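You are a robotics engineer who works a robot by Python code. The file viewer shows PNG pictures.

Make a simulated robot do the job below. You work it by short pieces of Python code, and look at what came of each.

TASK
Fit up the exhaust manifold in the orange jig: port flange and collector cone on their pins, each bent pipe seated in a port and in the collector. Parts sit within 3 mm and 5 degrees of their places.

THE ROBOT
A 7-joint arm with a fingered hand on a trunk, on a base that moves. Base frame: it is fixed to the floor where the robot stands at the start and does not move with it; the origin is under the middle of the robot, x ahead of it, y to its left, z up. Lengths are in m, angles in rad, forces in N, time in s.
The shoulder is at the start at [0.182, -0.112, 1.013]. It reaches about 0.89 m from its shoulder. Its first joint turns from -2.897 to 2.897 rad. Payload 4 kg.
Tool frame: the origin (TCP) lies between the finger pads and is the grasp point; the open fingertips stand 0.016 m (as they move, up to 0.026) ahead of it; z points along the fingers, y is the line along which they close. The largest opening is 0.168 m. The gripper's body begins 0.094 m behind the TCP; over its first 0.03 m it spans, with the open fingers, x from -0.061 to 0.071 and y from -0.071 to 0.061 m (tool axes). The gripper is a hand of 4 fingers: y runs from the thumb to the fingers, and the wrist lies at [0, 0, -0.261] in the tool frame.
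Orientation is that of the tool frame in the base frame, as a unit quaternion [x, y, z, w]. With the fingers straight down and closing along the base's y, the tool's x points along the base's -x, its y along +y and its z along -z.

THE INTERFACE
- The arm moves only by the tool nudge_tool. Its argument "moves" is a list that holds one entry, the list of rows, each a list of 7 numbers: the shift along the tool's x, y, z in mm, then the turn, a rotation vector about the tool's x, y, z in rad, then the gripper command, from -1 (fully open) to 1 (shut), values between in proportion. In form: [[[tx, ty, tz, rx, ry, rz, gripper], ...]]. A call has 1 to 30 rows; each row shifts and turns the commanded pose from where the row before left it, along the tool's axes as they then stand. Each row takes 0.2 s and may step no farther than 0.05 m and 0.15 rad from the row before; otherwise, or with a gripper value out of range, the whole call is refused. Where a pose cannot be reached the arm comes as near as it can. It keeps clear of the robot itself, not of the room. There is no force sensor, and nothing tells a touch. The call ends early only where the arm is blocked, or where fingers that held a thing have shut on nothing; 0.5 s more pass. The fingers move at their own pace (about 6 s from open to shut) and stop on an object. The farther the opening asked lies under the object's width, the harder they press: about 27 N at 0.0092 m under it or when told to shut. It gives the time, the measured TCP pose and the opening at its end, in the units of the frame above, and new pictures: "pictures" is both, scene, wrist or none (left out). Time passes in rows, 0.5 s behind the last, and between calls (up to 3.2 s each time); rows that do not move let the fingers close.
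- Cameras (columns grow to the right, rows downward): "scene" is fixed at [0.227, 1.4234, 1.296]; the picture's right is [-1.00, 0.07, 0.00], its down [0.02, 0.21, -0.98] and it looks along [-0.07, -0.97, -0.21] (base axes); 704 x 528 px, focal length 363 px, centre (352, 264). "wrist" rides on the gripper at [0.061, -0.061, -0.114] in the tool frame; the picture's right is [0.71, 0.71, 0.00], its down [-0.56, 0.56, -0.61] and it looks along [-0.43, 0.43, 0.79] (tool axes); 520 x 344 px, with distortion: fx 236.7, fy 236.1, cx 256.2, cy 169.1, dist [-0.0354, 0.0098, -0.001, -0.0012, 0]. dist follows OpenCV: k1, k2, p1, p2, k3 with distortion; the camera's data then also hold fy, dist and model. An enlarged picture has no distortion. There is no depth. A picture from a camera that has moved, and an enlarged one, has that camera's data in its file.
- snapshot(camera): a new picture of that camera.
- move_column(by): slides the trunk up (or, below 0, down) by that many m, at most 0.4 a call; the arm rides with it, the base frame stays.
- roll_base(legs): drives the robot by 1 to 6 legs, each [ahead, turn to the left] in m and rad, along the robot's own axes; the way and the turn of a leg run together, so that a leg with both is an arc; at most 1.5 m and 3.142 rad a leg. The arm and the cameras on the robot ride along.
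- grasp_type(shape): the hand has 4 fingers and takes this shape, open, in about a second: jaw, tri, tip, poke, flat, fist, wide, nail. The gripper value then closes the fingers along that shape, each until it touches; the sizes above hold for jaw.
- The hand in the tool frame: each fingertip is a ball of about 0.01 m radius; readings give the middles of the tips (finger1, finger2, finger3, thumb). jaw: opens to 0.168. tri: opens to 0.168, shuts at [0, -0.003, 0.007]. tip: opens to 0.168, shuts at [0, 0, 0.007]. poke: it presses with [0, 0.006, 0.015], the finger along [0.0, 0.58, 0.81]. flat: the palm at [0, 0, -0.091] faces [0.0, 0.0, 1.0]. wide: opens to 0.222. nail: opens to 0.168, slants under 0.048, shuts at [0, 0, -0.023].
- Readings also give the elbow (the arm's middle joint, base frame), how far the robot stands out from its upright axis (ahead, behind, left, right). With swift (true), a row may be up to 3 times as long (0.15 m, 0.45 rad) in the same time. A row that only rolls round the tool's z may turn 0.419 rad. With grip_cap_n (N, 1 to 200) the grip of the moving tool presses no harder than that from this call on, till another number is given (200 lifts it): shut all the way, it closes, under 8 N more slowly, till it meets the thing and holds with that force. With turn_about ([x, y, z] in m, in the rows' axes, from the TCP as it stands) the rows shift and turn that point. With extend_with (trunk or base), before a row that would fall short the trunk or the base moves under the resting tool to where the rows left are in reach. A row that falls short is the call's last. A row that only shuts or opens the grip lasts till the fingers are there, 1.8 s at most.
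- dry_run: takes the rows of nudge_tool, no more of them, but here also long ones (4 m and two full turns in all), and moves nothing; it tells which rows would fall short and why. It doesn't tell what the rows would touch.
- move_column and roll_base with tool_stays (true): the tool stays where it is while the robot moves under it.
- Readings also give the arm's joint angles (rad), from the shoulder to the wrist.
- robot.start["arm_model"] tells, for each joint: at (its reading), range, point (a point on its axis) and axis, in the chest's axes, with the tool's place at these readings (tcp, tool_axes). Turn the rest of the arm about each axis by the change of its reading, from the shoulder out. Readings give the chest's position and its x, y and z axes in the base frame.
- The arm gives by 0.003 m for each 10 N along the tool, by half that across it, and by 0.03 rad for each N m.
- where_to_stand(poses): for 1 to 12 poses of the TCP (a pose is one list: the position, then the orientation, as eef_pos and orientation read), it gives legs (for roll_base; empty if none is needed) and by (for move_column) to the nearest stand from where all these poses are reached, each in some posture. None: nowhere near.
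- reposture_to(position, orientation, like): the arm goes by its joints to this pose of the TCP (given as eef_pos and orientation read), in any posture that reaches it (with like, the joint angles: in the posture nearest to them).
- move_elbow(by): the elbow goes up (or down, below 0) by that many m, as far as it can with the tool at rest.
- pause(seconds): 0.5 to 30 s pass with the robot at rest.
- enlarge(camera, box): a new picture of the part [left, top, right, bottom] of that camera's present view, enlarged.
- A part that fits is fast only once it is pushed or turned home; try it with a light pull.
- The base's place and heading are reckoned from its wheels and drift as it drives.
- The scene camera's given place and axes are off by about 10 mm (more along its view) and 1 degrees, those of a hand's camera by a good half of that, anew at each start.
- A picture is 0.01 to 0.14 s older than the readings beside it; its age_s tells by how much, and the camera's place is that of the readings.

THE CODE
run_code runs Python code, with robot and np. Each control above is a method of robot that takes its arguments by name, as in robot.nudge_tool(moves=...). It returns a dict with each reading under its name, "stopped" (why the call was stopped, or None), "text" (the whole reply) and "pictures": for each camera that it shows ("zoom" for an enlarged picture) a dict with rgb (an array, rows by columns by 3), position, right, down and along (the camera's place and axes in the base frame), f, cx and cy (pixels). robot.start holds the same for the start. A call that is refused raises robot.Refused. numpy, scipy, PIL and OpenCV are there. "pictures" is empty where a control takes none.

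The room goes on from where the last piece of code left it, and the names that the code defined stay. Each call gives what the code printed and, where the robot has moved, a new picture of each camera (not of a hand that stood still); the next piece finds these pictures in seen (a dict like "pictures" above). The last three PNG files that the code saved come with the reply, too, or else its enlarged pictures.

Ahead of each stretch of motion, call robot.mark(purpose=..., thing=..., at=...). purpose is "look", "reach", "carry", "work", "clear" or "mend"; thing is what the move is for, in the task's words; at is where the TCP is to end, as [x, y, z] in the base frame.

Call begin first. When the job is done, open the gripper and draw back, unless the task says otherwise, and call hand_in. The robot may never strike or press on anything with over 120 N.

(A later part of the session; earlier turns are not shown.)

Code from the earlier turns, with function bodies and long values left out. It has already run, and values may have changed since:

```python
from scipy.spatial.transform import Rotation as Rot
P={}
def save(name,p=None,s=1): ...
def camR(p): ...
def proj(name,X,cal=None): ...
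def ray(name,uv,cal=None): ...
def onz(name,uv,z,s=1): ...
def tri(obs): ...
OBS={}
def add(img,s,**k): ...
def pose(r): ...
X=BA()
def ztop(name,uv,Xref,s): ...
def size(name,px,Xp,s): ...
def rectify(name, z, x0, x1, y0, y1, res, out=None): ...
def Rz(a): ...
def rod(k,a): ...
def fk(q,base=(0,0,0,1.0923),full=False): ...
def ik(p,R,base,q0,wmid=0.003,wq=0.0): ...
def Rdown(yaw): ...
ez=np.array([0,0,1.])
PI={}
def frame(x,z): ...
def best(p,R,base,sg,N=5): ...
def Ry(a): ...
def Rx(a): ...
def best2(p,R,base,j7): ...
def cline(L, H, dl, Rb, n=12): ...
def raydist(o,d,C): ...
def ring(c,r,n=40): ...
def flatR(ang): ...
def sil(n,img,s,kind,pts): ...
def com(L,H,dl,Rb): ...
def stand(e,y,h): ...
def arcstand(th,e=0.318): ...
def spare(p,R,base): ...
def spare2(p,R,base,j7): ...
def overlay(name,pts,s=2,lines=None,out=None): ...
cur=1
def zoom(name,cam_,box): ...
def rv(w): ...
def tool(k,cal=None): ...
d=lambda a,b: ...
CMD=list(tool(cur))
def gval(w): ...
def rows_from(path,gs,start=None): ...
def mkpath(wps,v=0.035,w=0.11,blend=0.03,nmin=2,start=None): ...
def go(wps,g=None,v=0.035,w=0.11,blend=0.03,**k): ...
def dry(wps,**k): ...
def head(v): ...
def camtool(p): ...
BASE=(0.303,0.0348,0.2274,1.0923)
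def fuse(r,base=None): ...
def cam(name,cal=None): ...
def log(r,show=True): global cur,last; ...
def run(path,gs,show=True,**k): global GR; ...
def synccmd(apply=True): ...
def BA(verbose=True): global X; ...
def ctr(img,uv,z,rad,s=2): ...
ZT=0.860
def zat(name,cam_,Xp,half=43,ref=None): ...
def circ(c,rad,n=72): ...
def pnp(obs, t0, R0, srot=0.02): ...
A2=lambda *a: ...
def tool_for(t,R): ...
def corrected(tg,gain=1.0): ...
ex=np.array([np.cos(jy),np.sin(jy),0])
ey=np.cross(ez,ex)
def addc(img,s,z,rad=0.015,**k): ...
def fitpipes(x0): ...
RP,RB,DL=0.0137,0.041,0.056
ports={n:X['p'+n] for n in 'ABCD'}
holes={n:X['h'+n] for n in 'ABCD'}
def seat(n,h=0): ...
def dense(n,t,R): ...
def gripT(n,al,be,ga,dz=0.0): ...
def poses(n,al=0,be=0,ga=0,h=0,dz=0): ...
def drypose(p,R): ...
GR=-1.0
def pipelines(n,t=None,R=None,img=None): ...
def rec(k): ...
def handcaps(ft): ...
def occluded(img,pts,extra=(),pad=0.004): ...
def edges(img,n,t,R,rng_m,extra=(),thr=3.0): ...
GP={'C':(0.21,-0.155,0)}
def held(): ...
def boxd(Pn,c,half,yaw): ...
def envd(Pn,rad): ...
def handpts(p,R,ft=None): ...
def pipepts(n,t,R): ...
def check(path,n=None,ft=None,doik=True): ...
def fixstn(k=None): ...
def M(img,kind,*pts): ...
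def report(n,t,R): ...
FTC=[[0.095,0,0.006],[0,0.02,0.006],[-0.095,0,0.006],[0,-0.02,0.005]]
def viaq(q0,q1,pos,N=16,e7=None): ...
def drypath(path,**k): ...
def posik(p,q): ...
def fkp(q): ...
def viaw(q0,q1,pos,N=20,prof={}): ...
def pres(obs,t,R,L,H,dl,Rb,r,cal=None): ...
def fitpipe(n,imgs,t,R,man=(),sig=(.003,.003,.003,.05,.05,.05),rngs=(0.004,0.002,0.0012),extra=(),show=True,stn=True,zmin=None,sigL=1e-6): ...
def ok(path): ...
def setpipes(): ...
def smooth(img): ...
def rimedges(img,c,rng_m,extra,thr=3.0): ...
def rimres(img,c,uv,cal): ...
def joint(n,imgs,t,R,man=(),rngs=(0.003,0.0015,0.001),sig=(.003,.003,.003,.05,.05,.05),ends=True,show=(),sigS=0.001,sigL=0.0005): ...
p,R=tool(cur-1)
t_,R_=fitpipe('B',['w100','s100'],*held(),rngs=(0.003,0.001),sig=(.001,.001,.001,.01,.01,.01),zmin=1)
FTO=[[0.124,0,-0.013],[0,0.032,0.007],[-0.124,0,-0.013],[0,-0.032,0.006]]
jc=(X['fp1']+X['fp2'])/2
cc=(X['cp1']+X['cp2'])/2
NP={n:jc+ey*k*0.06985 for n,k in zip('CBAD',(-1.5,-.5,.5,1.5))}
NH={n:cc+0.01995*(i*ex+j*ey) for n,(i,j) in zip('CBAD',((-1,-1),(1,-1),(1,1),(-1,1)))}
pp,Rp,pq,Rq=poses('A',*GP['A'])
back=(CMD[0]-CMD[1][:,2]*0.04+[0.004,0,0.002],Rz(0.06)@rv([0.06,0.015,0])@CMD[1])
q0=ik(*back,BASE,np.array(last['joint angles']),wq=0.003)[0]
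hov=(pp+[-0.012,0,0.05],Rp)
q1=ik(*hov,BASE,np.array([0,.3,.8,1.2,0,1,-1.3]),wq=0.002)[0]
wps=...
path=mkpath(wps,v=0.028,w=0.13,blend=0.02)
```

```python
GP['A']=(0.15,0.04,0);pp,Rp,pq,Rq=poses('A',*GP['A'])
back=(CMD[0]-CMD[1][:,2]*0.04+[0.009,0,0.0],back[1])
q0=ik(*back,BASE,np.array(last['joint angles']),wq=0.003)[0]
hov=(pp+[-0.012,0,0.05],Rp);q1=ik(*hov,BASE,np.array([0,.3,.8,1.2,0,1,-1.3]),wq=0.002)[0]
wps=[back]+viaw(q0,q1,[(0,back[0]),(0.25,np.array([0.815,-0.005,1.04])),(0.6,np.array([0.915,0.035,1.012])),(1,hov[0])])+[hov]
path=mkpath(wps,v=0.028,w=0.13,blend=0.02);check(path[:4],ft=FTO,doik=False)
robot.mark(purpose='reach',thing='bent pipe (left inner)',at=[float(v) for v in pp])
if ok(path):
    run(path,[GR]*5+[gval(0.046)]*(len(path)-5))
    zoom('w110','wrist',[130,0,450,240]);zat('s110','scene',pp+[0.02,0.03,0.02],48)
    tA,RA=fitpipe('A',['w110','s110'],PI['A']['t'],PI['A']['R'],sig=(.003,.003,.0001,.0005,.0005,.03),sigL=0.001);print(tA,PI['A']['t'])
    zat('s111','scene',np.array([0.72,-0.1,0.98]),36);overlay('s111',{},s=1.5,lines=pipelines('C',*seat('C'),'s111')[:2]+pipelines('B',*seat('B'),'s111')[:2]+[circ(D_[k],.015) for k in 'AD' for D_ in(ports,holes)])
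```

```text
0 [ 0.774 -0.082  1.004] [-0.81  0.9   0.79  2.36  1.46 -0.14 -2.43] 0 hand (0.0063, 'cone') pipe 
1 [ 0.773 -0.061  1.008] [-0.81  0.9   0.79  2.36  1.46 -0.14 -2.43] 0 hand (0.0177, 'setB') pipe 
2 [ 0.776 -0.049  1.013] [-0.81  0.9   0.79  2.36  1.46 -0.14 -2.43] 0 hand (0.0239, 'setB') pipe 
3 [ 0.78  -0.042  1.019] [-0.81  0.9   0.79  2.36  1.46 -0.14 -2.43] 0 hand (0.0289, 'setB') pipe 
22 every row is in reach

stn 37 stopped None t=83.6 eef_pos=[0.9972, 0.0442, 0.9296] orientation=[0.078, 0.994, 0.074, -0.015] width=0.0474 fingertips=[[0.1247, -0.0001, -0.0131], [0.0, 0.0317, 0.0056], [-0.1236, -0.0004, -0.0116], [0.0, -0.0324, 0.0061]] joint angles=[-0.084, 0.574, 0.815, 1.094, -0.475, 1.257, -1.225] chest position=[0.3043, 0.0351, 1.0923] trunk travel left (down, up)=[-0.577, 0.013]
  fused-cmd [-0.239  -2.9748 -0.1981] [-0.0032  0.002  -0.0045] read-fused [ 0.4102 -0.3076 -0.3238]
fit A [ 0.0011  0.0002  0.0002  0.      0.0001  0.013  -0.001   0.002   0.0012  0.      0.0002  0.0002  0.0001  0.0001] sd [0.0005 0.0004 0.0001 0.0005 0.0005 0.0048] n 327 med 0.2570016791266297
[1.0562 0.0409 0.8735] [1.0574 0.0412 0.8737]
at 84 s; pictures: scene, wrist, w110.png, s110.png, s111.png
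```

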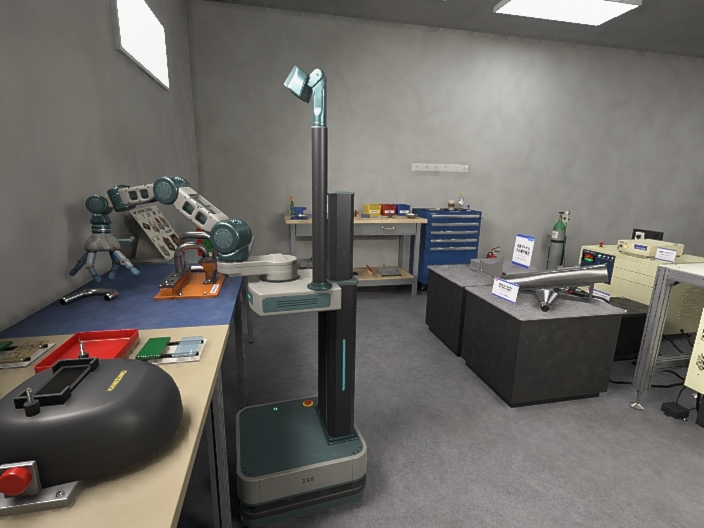

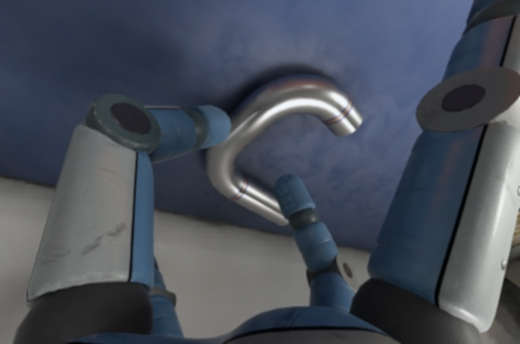

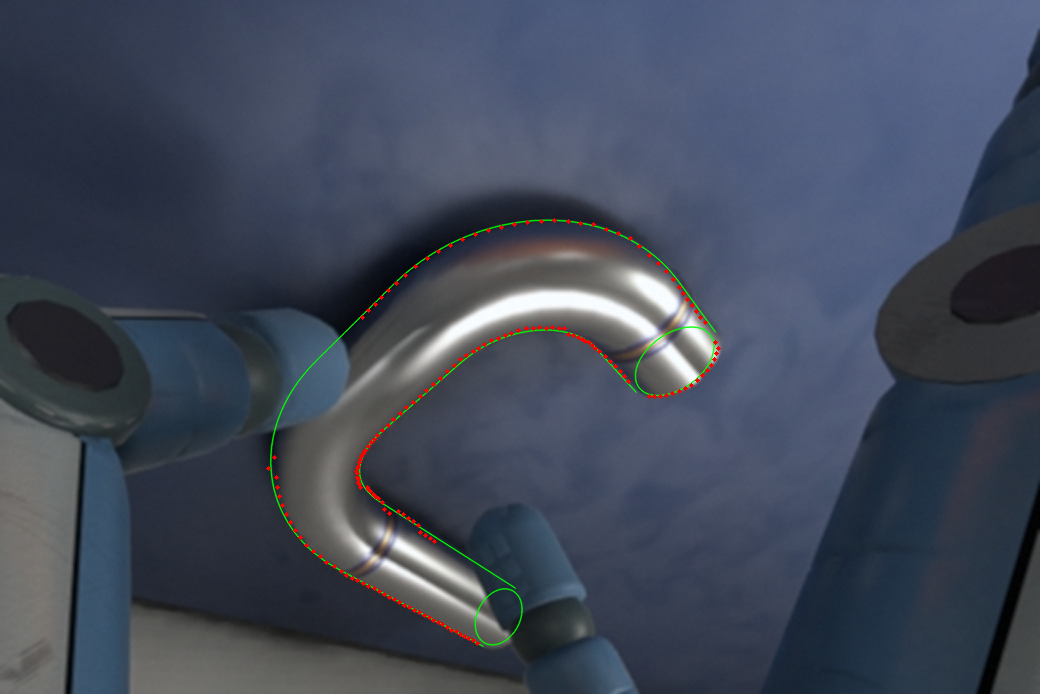

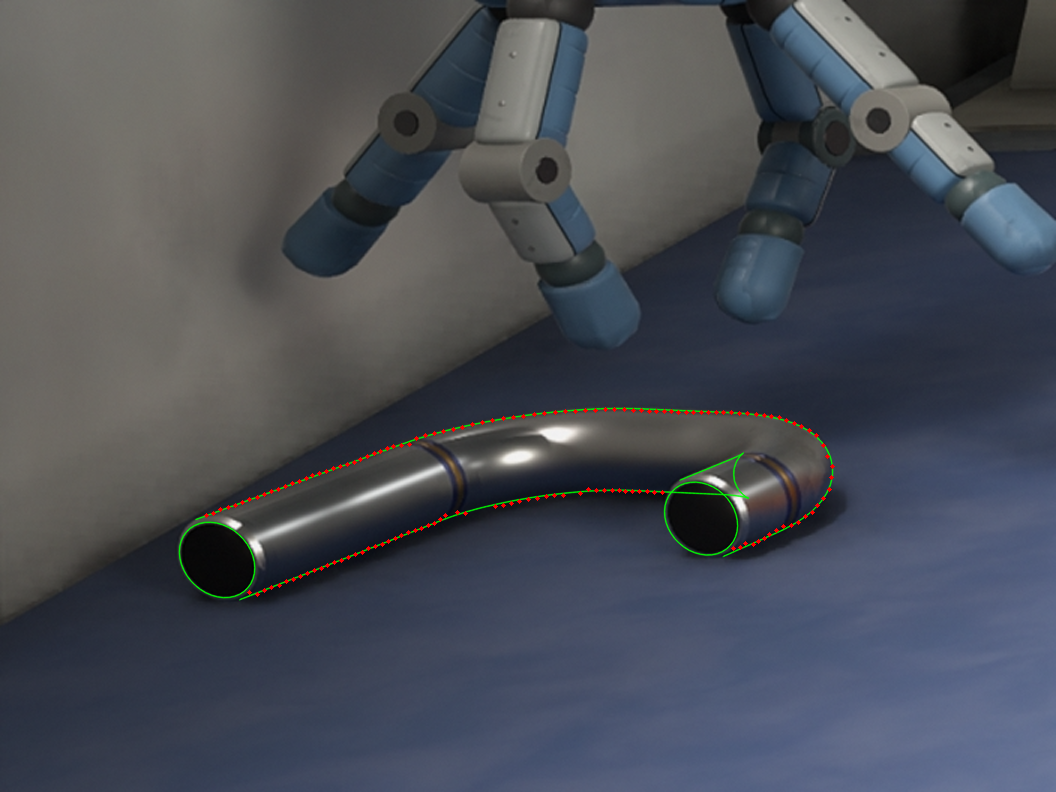

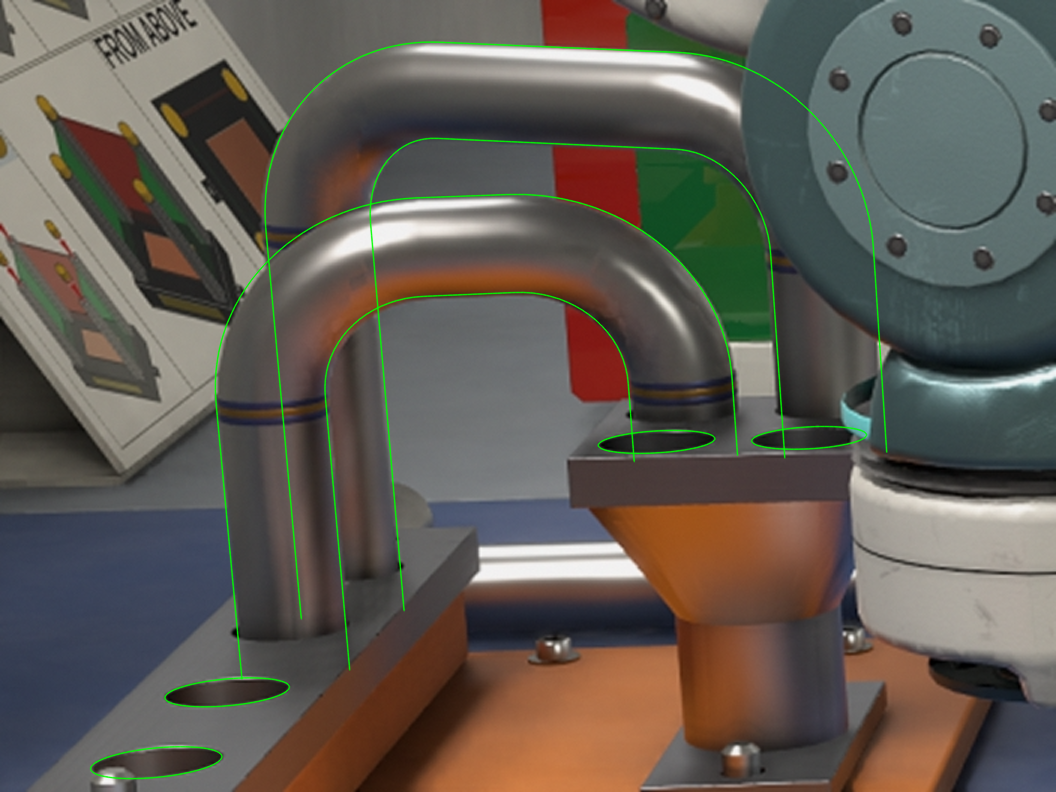

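```python
PI['A'].update(t=tA,R=RA)
pp,Rp,pq,Rq=poses('A',*GP['A'],dz=0.0)
print(pp+np.array(last['fingertips'])@Rp.T)
tg=corrected((pp,Rp),0.5)
path=mkpath([(tg[0]+[-0.001,0,0.025],tg[1]),tg],v=0.015,blend=0.005)
if ok(path):
    run(path+[tg,tg],[GR]*(len(path)+1)+[gval(0.016)])
    zoom('w112','wrist',[160,60,440,290])
    tA2,RA2=fitpipe('A',['w112'],tA,RA,sig=(.002,.002,.001,.01,.01,.02));ontable=['D']
    p,R=tool(cur);HT=(R.T@(tA2-p),R.T@RA2);print('in hand',R.T@(tA2+RA2[:,0]*.049-p),Rot.from_matrix(HT[1]).as_rotvec())
    ts,Rs=seat('A',0.027);hov=tool_for(ts-Rs[:,2]*0.012,Rs)
    q0=np.array(last['joint angles']);qa=q0.copy();qa[5]-=0.05;qa=posik(CMD[0]+[-0.01,0,0.045],qa);lift=fkp(qa)
    q1,e,m=ik(*hov,BASE,np.array([-1.6,1.7,.7,2,1.3,0,-1.9]));print(qa,q1,e,m)
    wps=[lift]+viaw(qa,q1,[(0,lift[0]),(0.2,np.array([0.96,0.05,0.99])),(0.5,np.array([0.88,0.04,1.05])),(0.8,np.array([0.78,0.0,1.075])),(0.93,hov[0]+[0.008,0.018,0.018]),(1,hov[0])],prof={6:([0,.9,1],[0,.98,1])})+[hov]
    path=mkpath(wps,v=0.026,w=0.13,blend=0.015);check(path,'A',ft=FTC);ok(path)
```

```text
[[0.8852 0.0659 0.8979]
 [1.0132 0.0796 0.8792]
 [1.13   0.0256 0.8864]
 [1.0025 0.0172 0.8691]]
5 every row is in reach

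stn 38 stopped None t=87.0 eef_pos=[1.0094, 0.047, 0.8799] orientation=[0.082, 0.994, 0.075, -0.014] width=0.0285 fingertips=[[0.1081, 0.0003, -0.0007], [0.0004, 0.0212, 0.0051], [-0.1026, -0.0001, 0.0037], [0.0001, -0.0204, 0.0053]] joint angles=[-0.087, 0.557, 0.929, 1.07, -0.38, 1.171, -1.297] chest position=[0.3042, 0.0353, 1.0923] trunk travel left (down, up)=[-0.577, 0.013]
  fused-cmd [ 0.4773 -2.1074 -0.3572] [-0.0029  0.0034 -0.0034] read-fused [0.3322 0.8236 0.777 ]
fit A [-0.001  -0.0003  0.0006 -0.0039 -0.0123 -0.007  -0.0002  0.0001  0.0004 -0.      0.0001 -0.     -0.      0.    ] sd [0.0008 0.0008 0.0007 0.0061 0.0059 0.0088] n 138 med 0.23595698680686003
in hand [0.0001 0.0011 0.0068] [ 0.1445 -0.0537 -0.0124]
[-0.0826  0.561   0.7384  1.247  -0.38    1.121  -1.297 ] [-1.7043  1.7228  0.6036  2.1754  1.3314 -0.206  -1.9702] 4.668289240772276e-05 0.1347192504751531
0 [1.006 0.048 0.891] [-0.1   0.57  0.88  1.12 -0.38  1.15 -1.3 ] 0.0 hand (0.0129, 'table') pipe (0.0089, 'table')
1 [1.001 0.048 0.913] [-0.11  0.6   0.79  1.19 -0.39  1.14 -1.3 ] 0.0 hand (0.0355, 'table') pipe (0.0296, 'table')
2 [0.993 0.049 0.937] [-0.17  0.66  0.68  1.31 -0.33  1.09 -1.33] 0.0 hand (0.055, 'wall') pipe (0.0495, 'table')
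3 [0.981 0.05  0.959] [-0.25  0.73  0.54  1.45 -0.22  1.   -1.37] 0.0 hand (0.0686, 'wall') pipe (0.0613, 'wall')
4 [0.967 0.05  0.98 ] [-0.33  0.79  0.41  1.59 -0.1   0.9  -1.42] 0.0 hand (0.0831, 'table') pipe (0.0711, 'wall')
5 [0.951 0.05  0.999] [-0.42  0.84  0.28  1.72  0.03  0.8  -1.47] 0.0 hand (0.0825, 'flange') pipe (0.0842, 'wall')
6 [0.933 0.048 1.017] [-0.51  0.88  0.18  1.84  0.16  0.7  -1.52] 0.0 hand (0.0759, 'flange') pipe (0.0953, 'table')
7 [0.913 0.045 1.032] [-0.6   0.92  0.1   1.94  0.29  0.6  -1.56] 0.0 hand (0.0705, 'flange') pipe (0.0988, 'flange')
8 [0.892 0.042 1.044] [-0.7   0.96  0.04  2.02  0.43  0.5  -1.61] 0.0 hand (0.0678, 'flange') pipe (0.0884, 'flange')
9 [0.87  0.037 1.054] [-0.8   1.    0.02  2.08  0.56  0.41 -1.66] 0.0 hand (0.07, 'flange') pipe (0.0774, 'flange')
10 [0.848 0.03  1.062] [-0.91  1.07  0.02  2.13  0.67  0.32 -1.71] 0.0 hand (0.0769, 'flange') pipe (0.0653, 'flange')
11 [0.828 0.021 1.068] [-1.02  1.14  0.04  2.17  0.77  0.24 -1.75] 0.0 hand (0.0846, 'flange') pipe (0.0598, 'flange')
12 [0.808 0.012 1.072] [-1.13  1.22  0.08  2.19  0.86  0.16 -1.8 ] 0.0 hand (0.0725, 'cone') pipe (0.0619, 'flange')
13 [0.79  0.004 1.074] [-1.24  1.31  0.14  2.2   0.95  0.09 -1.84] 0.0 hand (0.0607, 'cone') pipe (0.0643, 'flange')
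14 [ 0.773 -0.002  1.074] [-1.34  1.39  0.2   2.21  1.02  0.03 -1.88] 0.0 hand (0.0581, 'cone') pipe (0.0603, 'cone')
15 [ 0.757 -0.007  1.073] [-1.44  1.47  0.26  2.22  1.09 -0.03 -1.91] 0.0 hand (0.0577, 'setB') pipe (0.0414, 'cone')
16 [ 0.743 -0.012  1.07 ] [-1.53  1.54  0.33  2.23  1.16 -0.08 -1.94] 0.0 hand (0.052, 'setC') pipe (0.025, 'cone')
17 [ 0.733 -0.019  1.064] [-1.6   1.61  0.42  2.23  1.23 -0.13 -1.95] 0.0 hand (0.0405, 'setC') pipe (0.0176, 'cone')
18 [ 0.728 -0.029  1.054] [-1.64  1.66  0.53  2.22  1.3  -0.19 -1.95] 0.0 hand (0.0293, 'setC') pipe (0.0151, 'cone')
19 [ 0.726 -0.034  1.049] [-1.67  1.69  0.59  2.2   1.33 -0.21 -1.95] 0.0 hand (0.0236, 'setC') pipe (0.0126, 'flange')
20 every row is in reach
at 87 s; pictures: scene, wrist, w112.png
```

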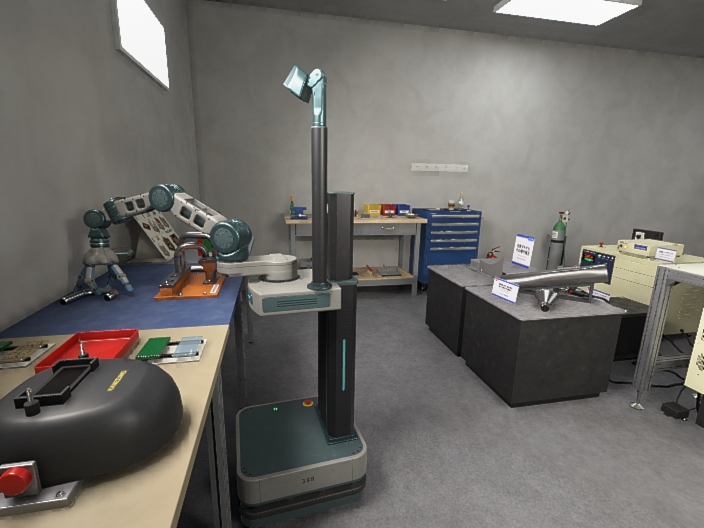

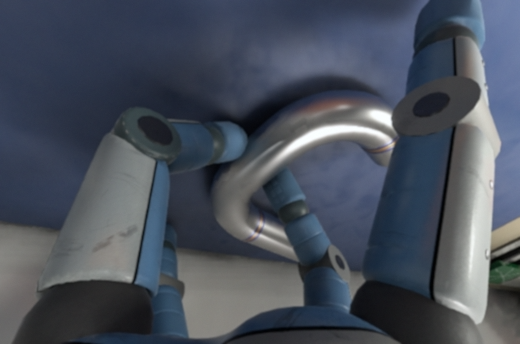

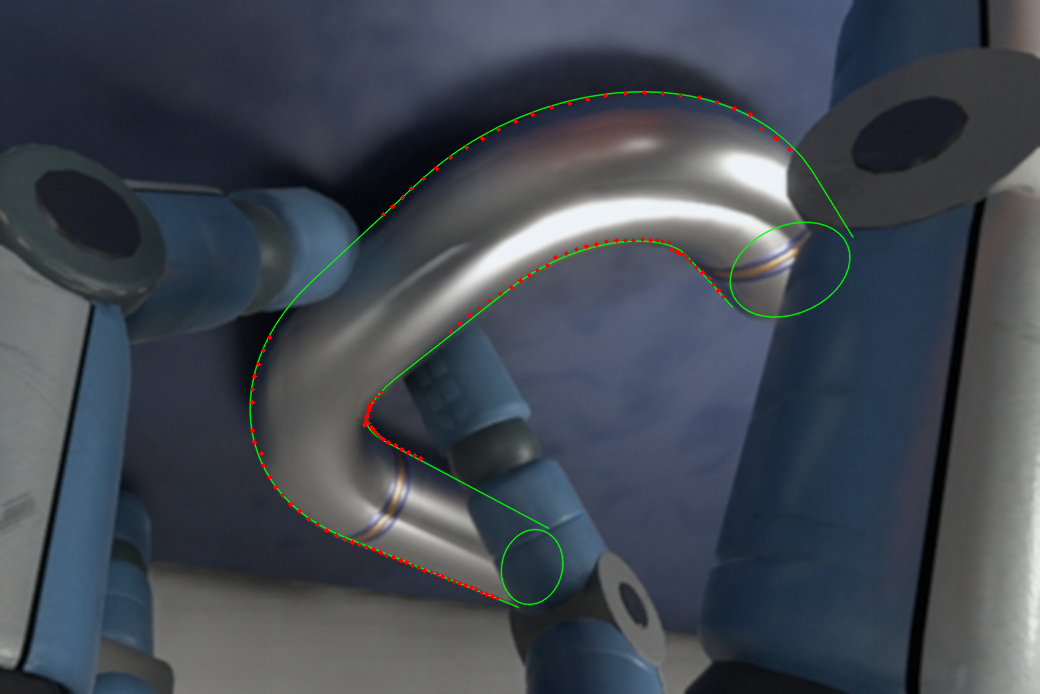

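```python
robot.mark(purpose='carry',thing='bent pipe (left inner)',at=[float(v) for v in pq])
run(path,[GR]*len(path))
zoom('w113','wrist',[170,70,430,290]);zat('s113','scene',np.array([0.73,-0.06,0.97]),32);zoom('w114','wrist',[0,0,520,344])
overlay('w114',{m:X[m] for m in X if m[:2] in('sc','fp','cp')},lines=[circ(D_[k],.015) for k in 'AD' for D_ in(ports,holes)]+pipelines('A',*held(),'w114'))
save('w113',s=2);overlay('s113',{},s=1.5,lines=pipelines('A',*held(),'s113'))
```

```text
stn 39 stopped None t=91.6 eef_pos=[0.7275, -0.0351, 1.0474] orientation=[-0.179, 0.736, -0.633, 0.162] width=0.0276 fingertips=[[0.0971, 0.0003, 0.005], [-0.0003, 0.0208, 0.0059], [-0.0975, -0.0001, 0.0056], [-0.0001, -0.0185, 0.0035]] joint angles=[-1.429, 1.452, 0.532, 2.389, 1.36, -0.241, -1.827] chest position=[0.3041, 0.0354, 1.0919] trunk travel left (down, up)=[-0.577, 0.013]
  fused-cmd [ 0.8216 -0.7801 -0.5201] [ 0.0029 -0.0014 -0.0007] read-fused [ 0.5271  0.1079 -0.73  ]
at 92 s; pictures: scene, wrist, w114.png, w113.png, s113.png
```

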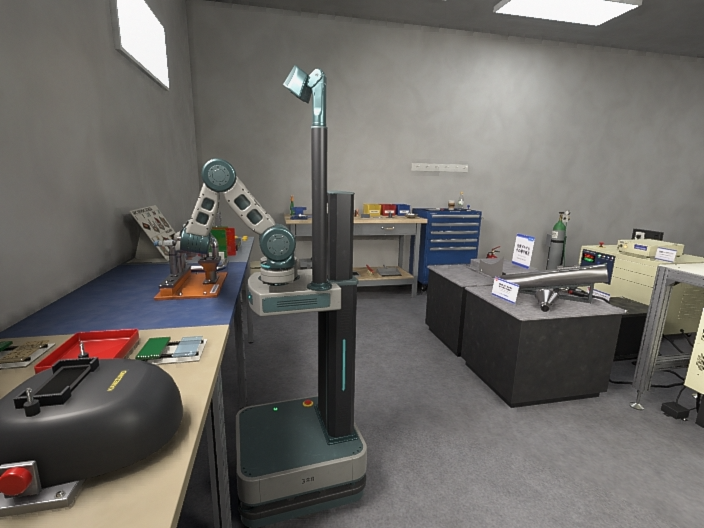

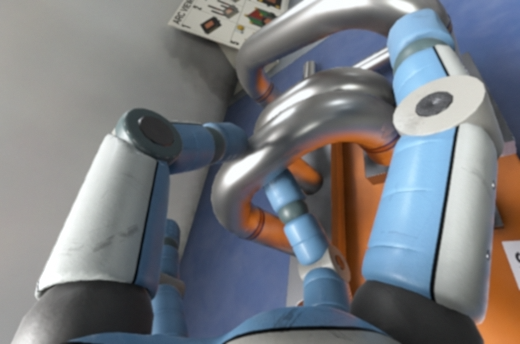

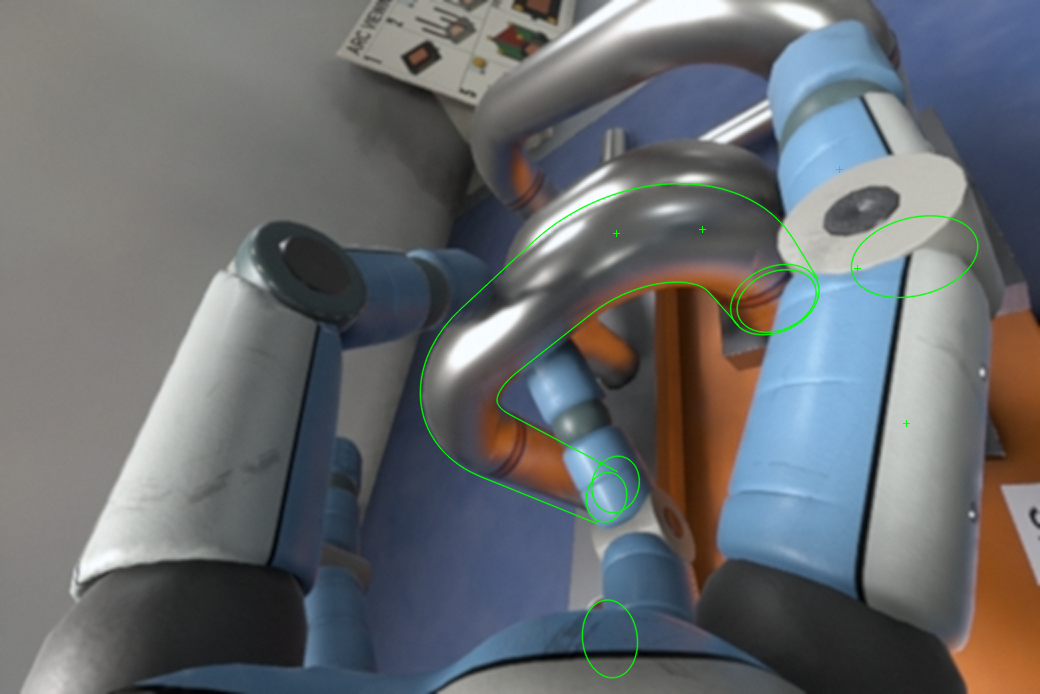

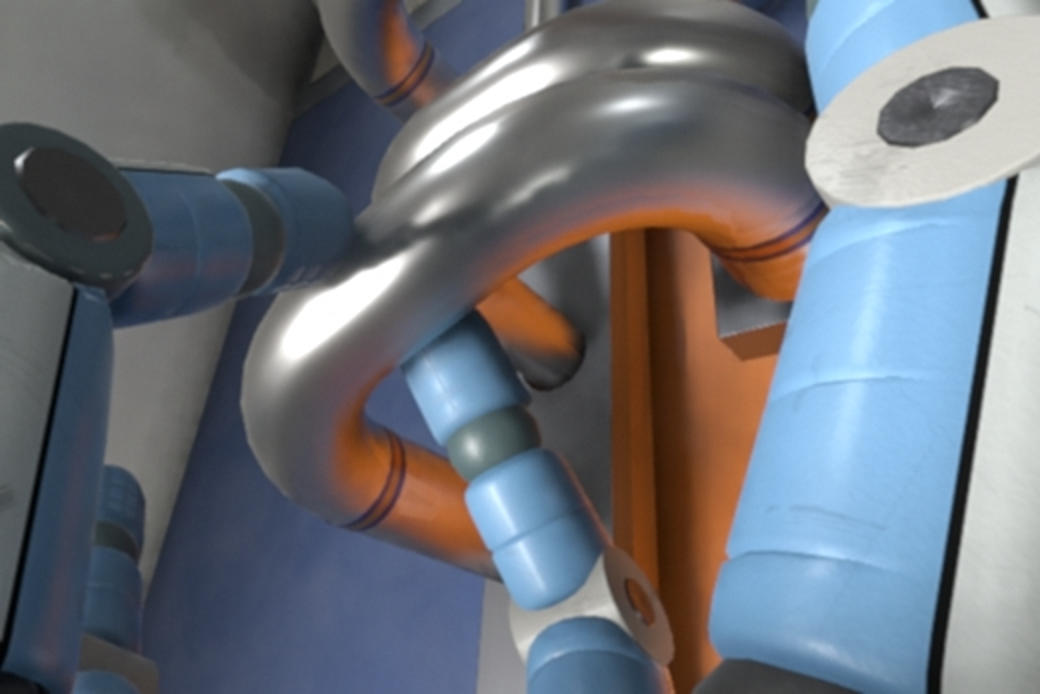

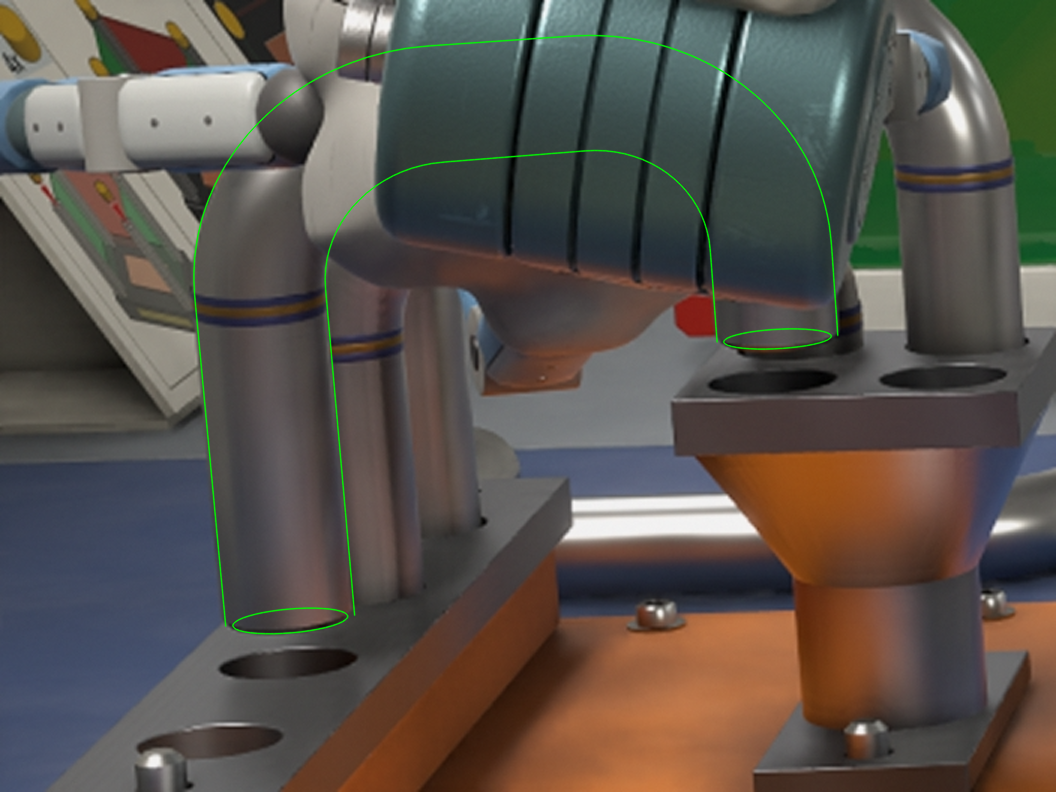

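```python
add('w43',2,scL=(577,54));add('w42',2,scL=(612,16));add('w44',2,scL=(632,31));add('w13',2,scL=(1021,263));add('s42',1.5,scL=(603,671));add('s50',1.5,scL=(808,585))
X['scL'],e=tri(list(OBS['scL'].items()));print(X['scL'],e)
zoom('w115','wrist',[325,110,415,200]);zoom('w116','wrist',[225,160,355,310]);zoom('w117','wrist',[430,130,520,270])
def cone_corner(i,j):
    m=np.mean(list(holes.values()),0);a=(holes['A']+holes['B']-holes['C']-holes['D']);a/=np.linalg.norm(a);return m+0.0396*(i*a+j*np.cross(ez,a))
overlay('w115',{'a':cone_corner(1,1)});overlay('w116',{},lines=[circ(ports['B'],.015),circ(ports['D'],.015)]);overlay('w117',{'l':X['scL'],'a':cone_corner(-1,1)})
print(proj('w115',cone_corner(1,1))*2,proj('w117',X['scL'])*2,proj('w117',cone_corner(-1,1))*2)
```

```text
[ 0.6329 -0.0459  0.8716] [np.float64(0.0016439244416639502), np.float64(0.0014448834971085597), np.float64(0.0008456631262566423), np.float64(0.0011827303590156025), np.float64(0.0020782132718182144), np.float64(0.0028919978687383485)]
[484.4726 526.3615] [944.6648 552.6878] [1001.0085   55.6284]
at 92 s; pictures: w115.png, w116.png, w117.png
```

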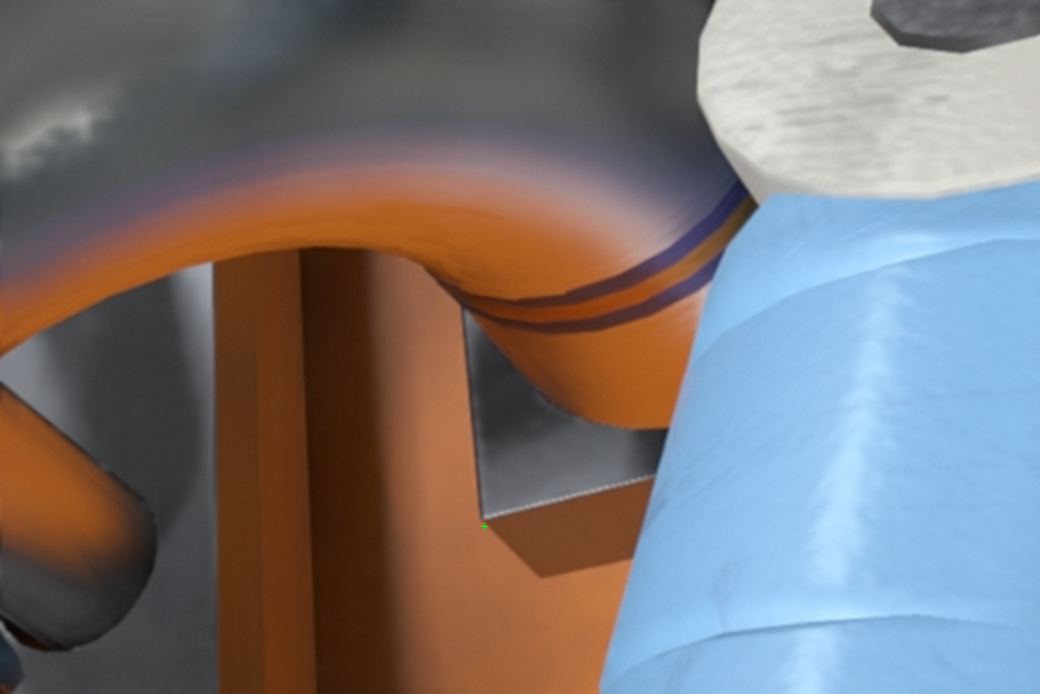

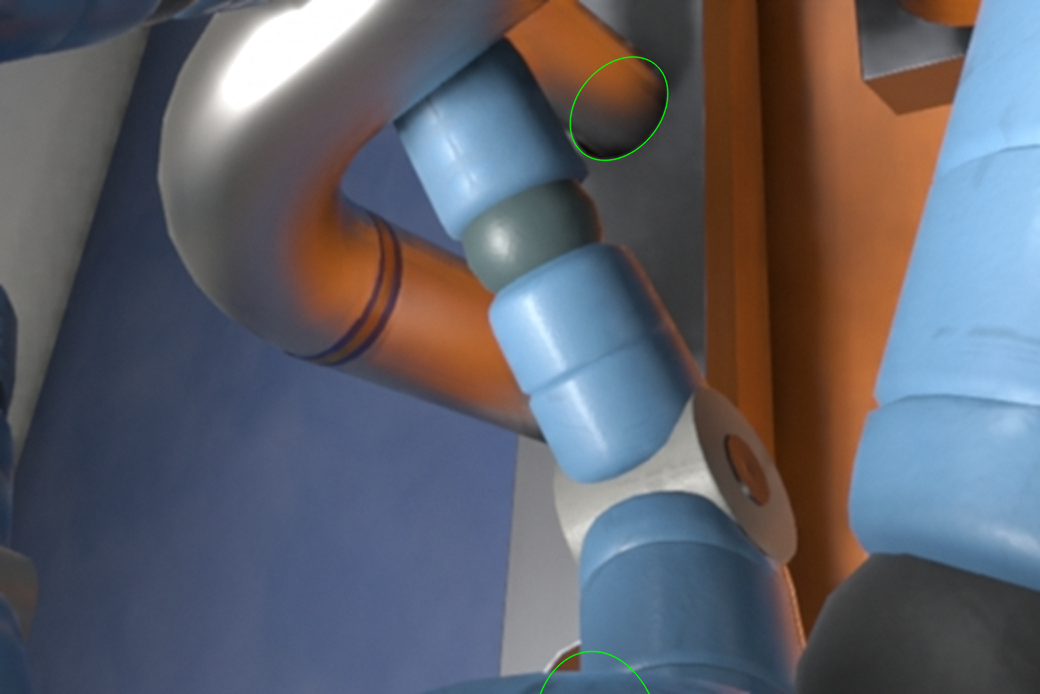

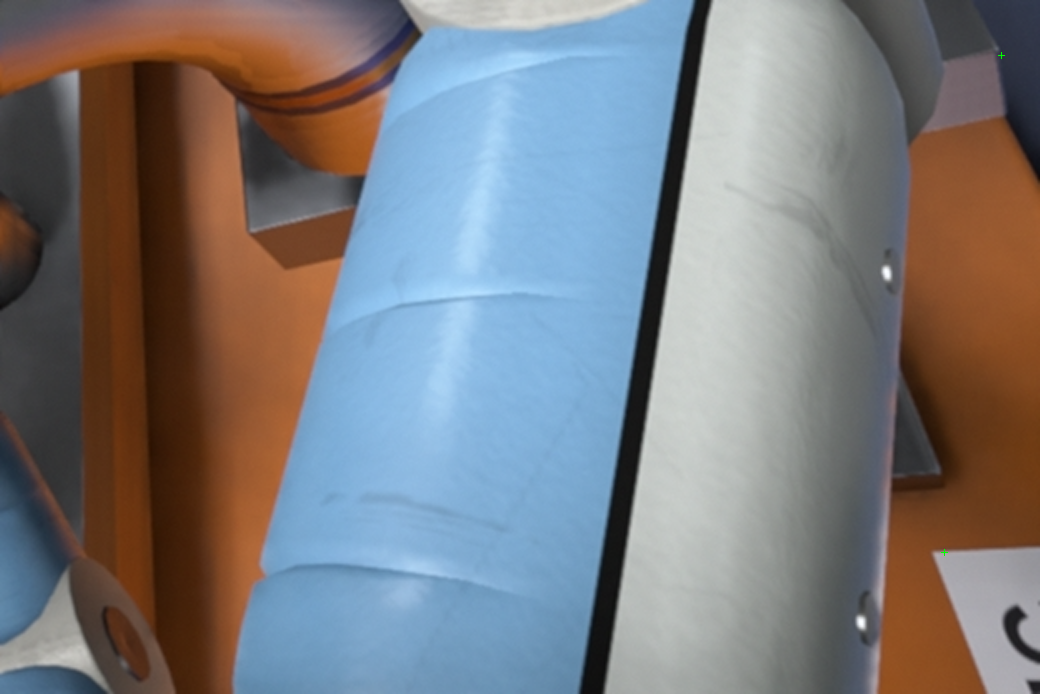

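```python
del OBS['scL'];del X['scL']
def occluded(img,pts,extra=(),pad=0.004):
    o,_=cam(img);k=P[img]['stn'];p,R=tool(k);S=[]
    for a,b,r_ in handcaps(rec(k)['fingertips'])[:(8 if img[0]=='w' else 10)]:
        S+=[np.r_[p+R@(a+(b-a)*s),r_+pad] for s in np.linspace(0,1,9)]
    if img[0]=='s':
        J=fk(np.array(rec(k)['joint angles']),BASE,True)[2]
        for a,b,r_ in ((J[4],J[5],.05),(J[3],J[4],.05),(J[2],J[3],.06),(J[1],J[2],.08)): S+=[np.r_[a+(b-a)*s,r_] for s in np.linspace(0,1,9)]
    for E in extra: S+=list(np.c_[E[::3],np.full(len(E[::3]),RP+0.002)])
    S=np.array(S);V=pts-o;D=np.linalg.norm(V,axis=1);V=V/D[:,None];W=S[:,:3]-o;tt=V@W.T
    dist=np.sqrt(np.maximum((W*W).sum(1)[None]-tt*tt,0))
    return ((dist<S[:,3][None])&(tt>0)&(tt<D[:,None]+0.01)).any(1)
X['cpA']=cone_corner(1,1);X['cpD']=cone_corner(-1,1)
add('w115',2,cpA=(483,519));add('w117',2,cpD=(998,50))
manA=M('w115','r2',(545,397),(580,417),(620,428),(660,429))+M('w115','w2',(520,315),(600,305),(670,276),(725,232))+M('w115','s',(500,351),(100,299),(210,263),(330,246))+M('w116','w1',(387,238),(388,280),(368,327),(335,356))+M('w116','s',(158,180),(195,280),(400,387),(500,426),(440,250))
man=manA+M('s113','w1',(260,312))+M('s113','s',(717,325),(836,320))
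t_,R_=joint('A',['w113','s113','w115','w116'],*held(),man=man,rngs=(0.002,0.001),show=['w113','s113','w115'],sigS=0.0003,sigL=0.0004)
```

```text
pipe [-0.0007  0.0012 -0.0017  0.0444  0.017  -0.0065] stn [-0.      0.0008 -0.0001  0.      0.0002  0.0001] L,H [ 0.0002 -0.0001] flange [-0.      0.0001  0.0005] cone [-0.0001 -0.     -0.0008] [('w113', 'hA', 2), ('s113', 'pA', 48), ('s113', 'pD', 48), ('s113', 'hA', 48), ('s113', 'hD', 48), ('w115', 'hA', 2), ('w116', 'hA', 2)]
span 0.11395120832708841 0.11389733132300718 long-port [-2.9563  5.8065 11.6707] short-hole [-5.1108  9.7669 12.1736] rot [ 0.0426  0.0185 -0.0038]
at 92 s; pictures: w113.png, s113.png, w115.png
```

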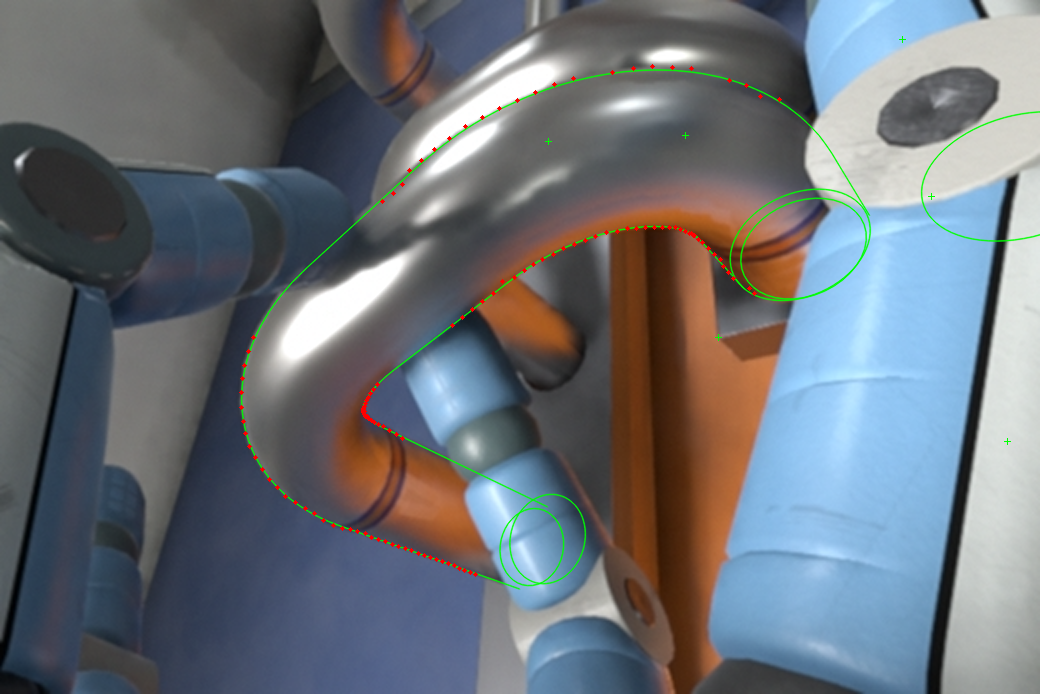

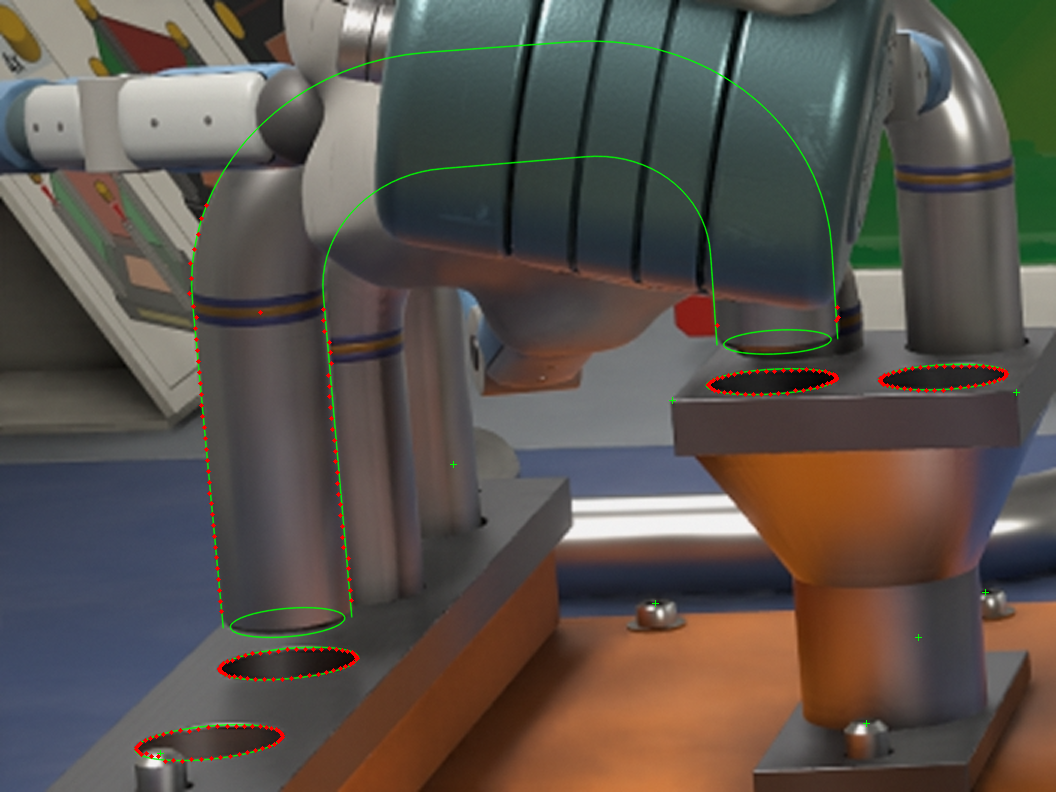

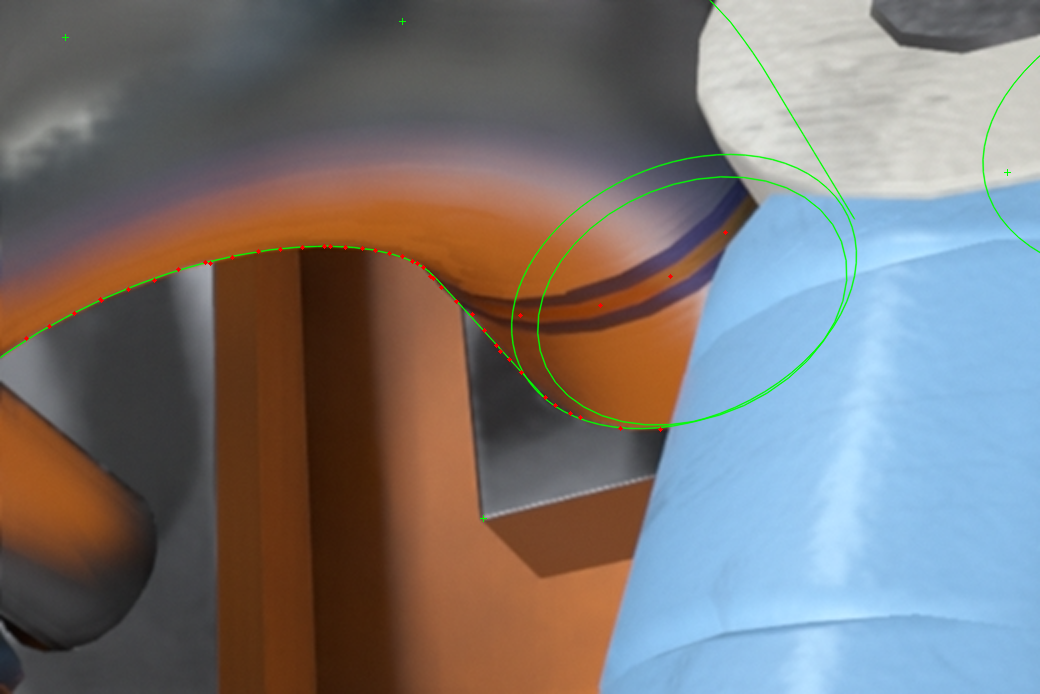

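```python
p,R=tool(cur);HT=(R.T@(t_-p),R.T@R_)
tg=corrected(tool_for(*seat('A',0.017)),0.7)
path=mkpath([tg],v=0.006,w=0.02);print(envd(*handpts(*tg)),envd(*handpts(tg[0]-[0,0,.018],tg[1])))
if ok(path+[(tg[0]-[0,0,0.018],tg[1])]):
    run(path,[GR]*len(path))
    zoom('w118','wrist',[170,70,430,290]);zat('s118','scene',np.array([0.73,-0.06,0.97]),32)
    zoom('w119','wrist',[325,110,415,200]);zoom('w120','wrist',[225,160,355,310]);zoom('w121','wrist',[430,130,520,270])
    overlay('w119',{'a':cone_corner(1,1)});overlay('w121',{'a':cone_corner(-1,1)});save('s118',s=1.5)
    print(proj('w119',cone_corner(1,1))*2,proj('w121',cone_corner(-1,1))*2)
```

```text
(0.0093, 'setC') (0.0083, 'setC')
5 every row is in reach

stn 40 stopped None t=92.9 eef_pos=[0.7314, -0.0471, 1.0401] orientation=[-0.187, 0.745, -0.62, 0.162] width=0.0276 fingertips=[[0.0971, 0.0003, 0.005], [-0.0003, 0.0208, 0.0059], [-0.0975, -0.0001, 0.0056], [0.0004, -0.019, 0.0048]] joint angles=[-1.445, 1.534, 0.517, 2.361, 1.29, -0.297, -1.899] chest position=[0.303, 0.035, 1.092] trunk travel left (down, up)=[-0.577, 0.013]
  fused-cmd [-0.0683 -1.2608  0.3544] [-0.007  -0.0033 -0.0044] read-fused [-0.5371 -0.0241 -0.6688]
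[489.3395 586.5744] [1088.923   108.7274]
at 93 s; pictures: scene, wrist, w119.png, w121.png, s118.png
```

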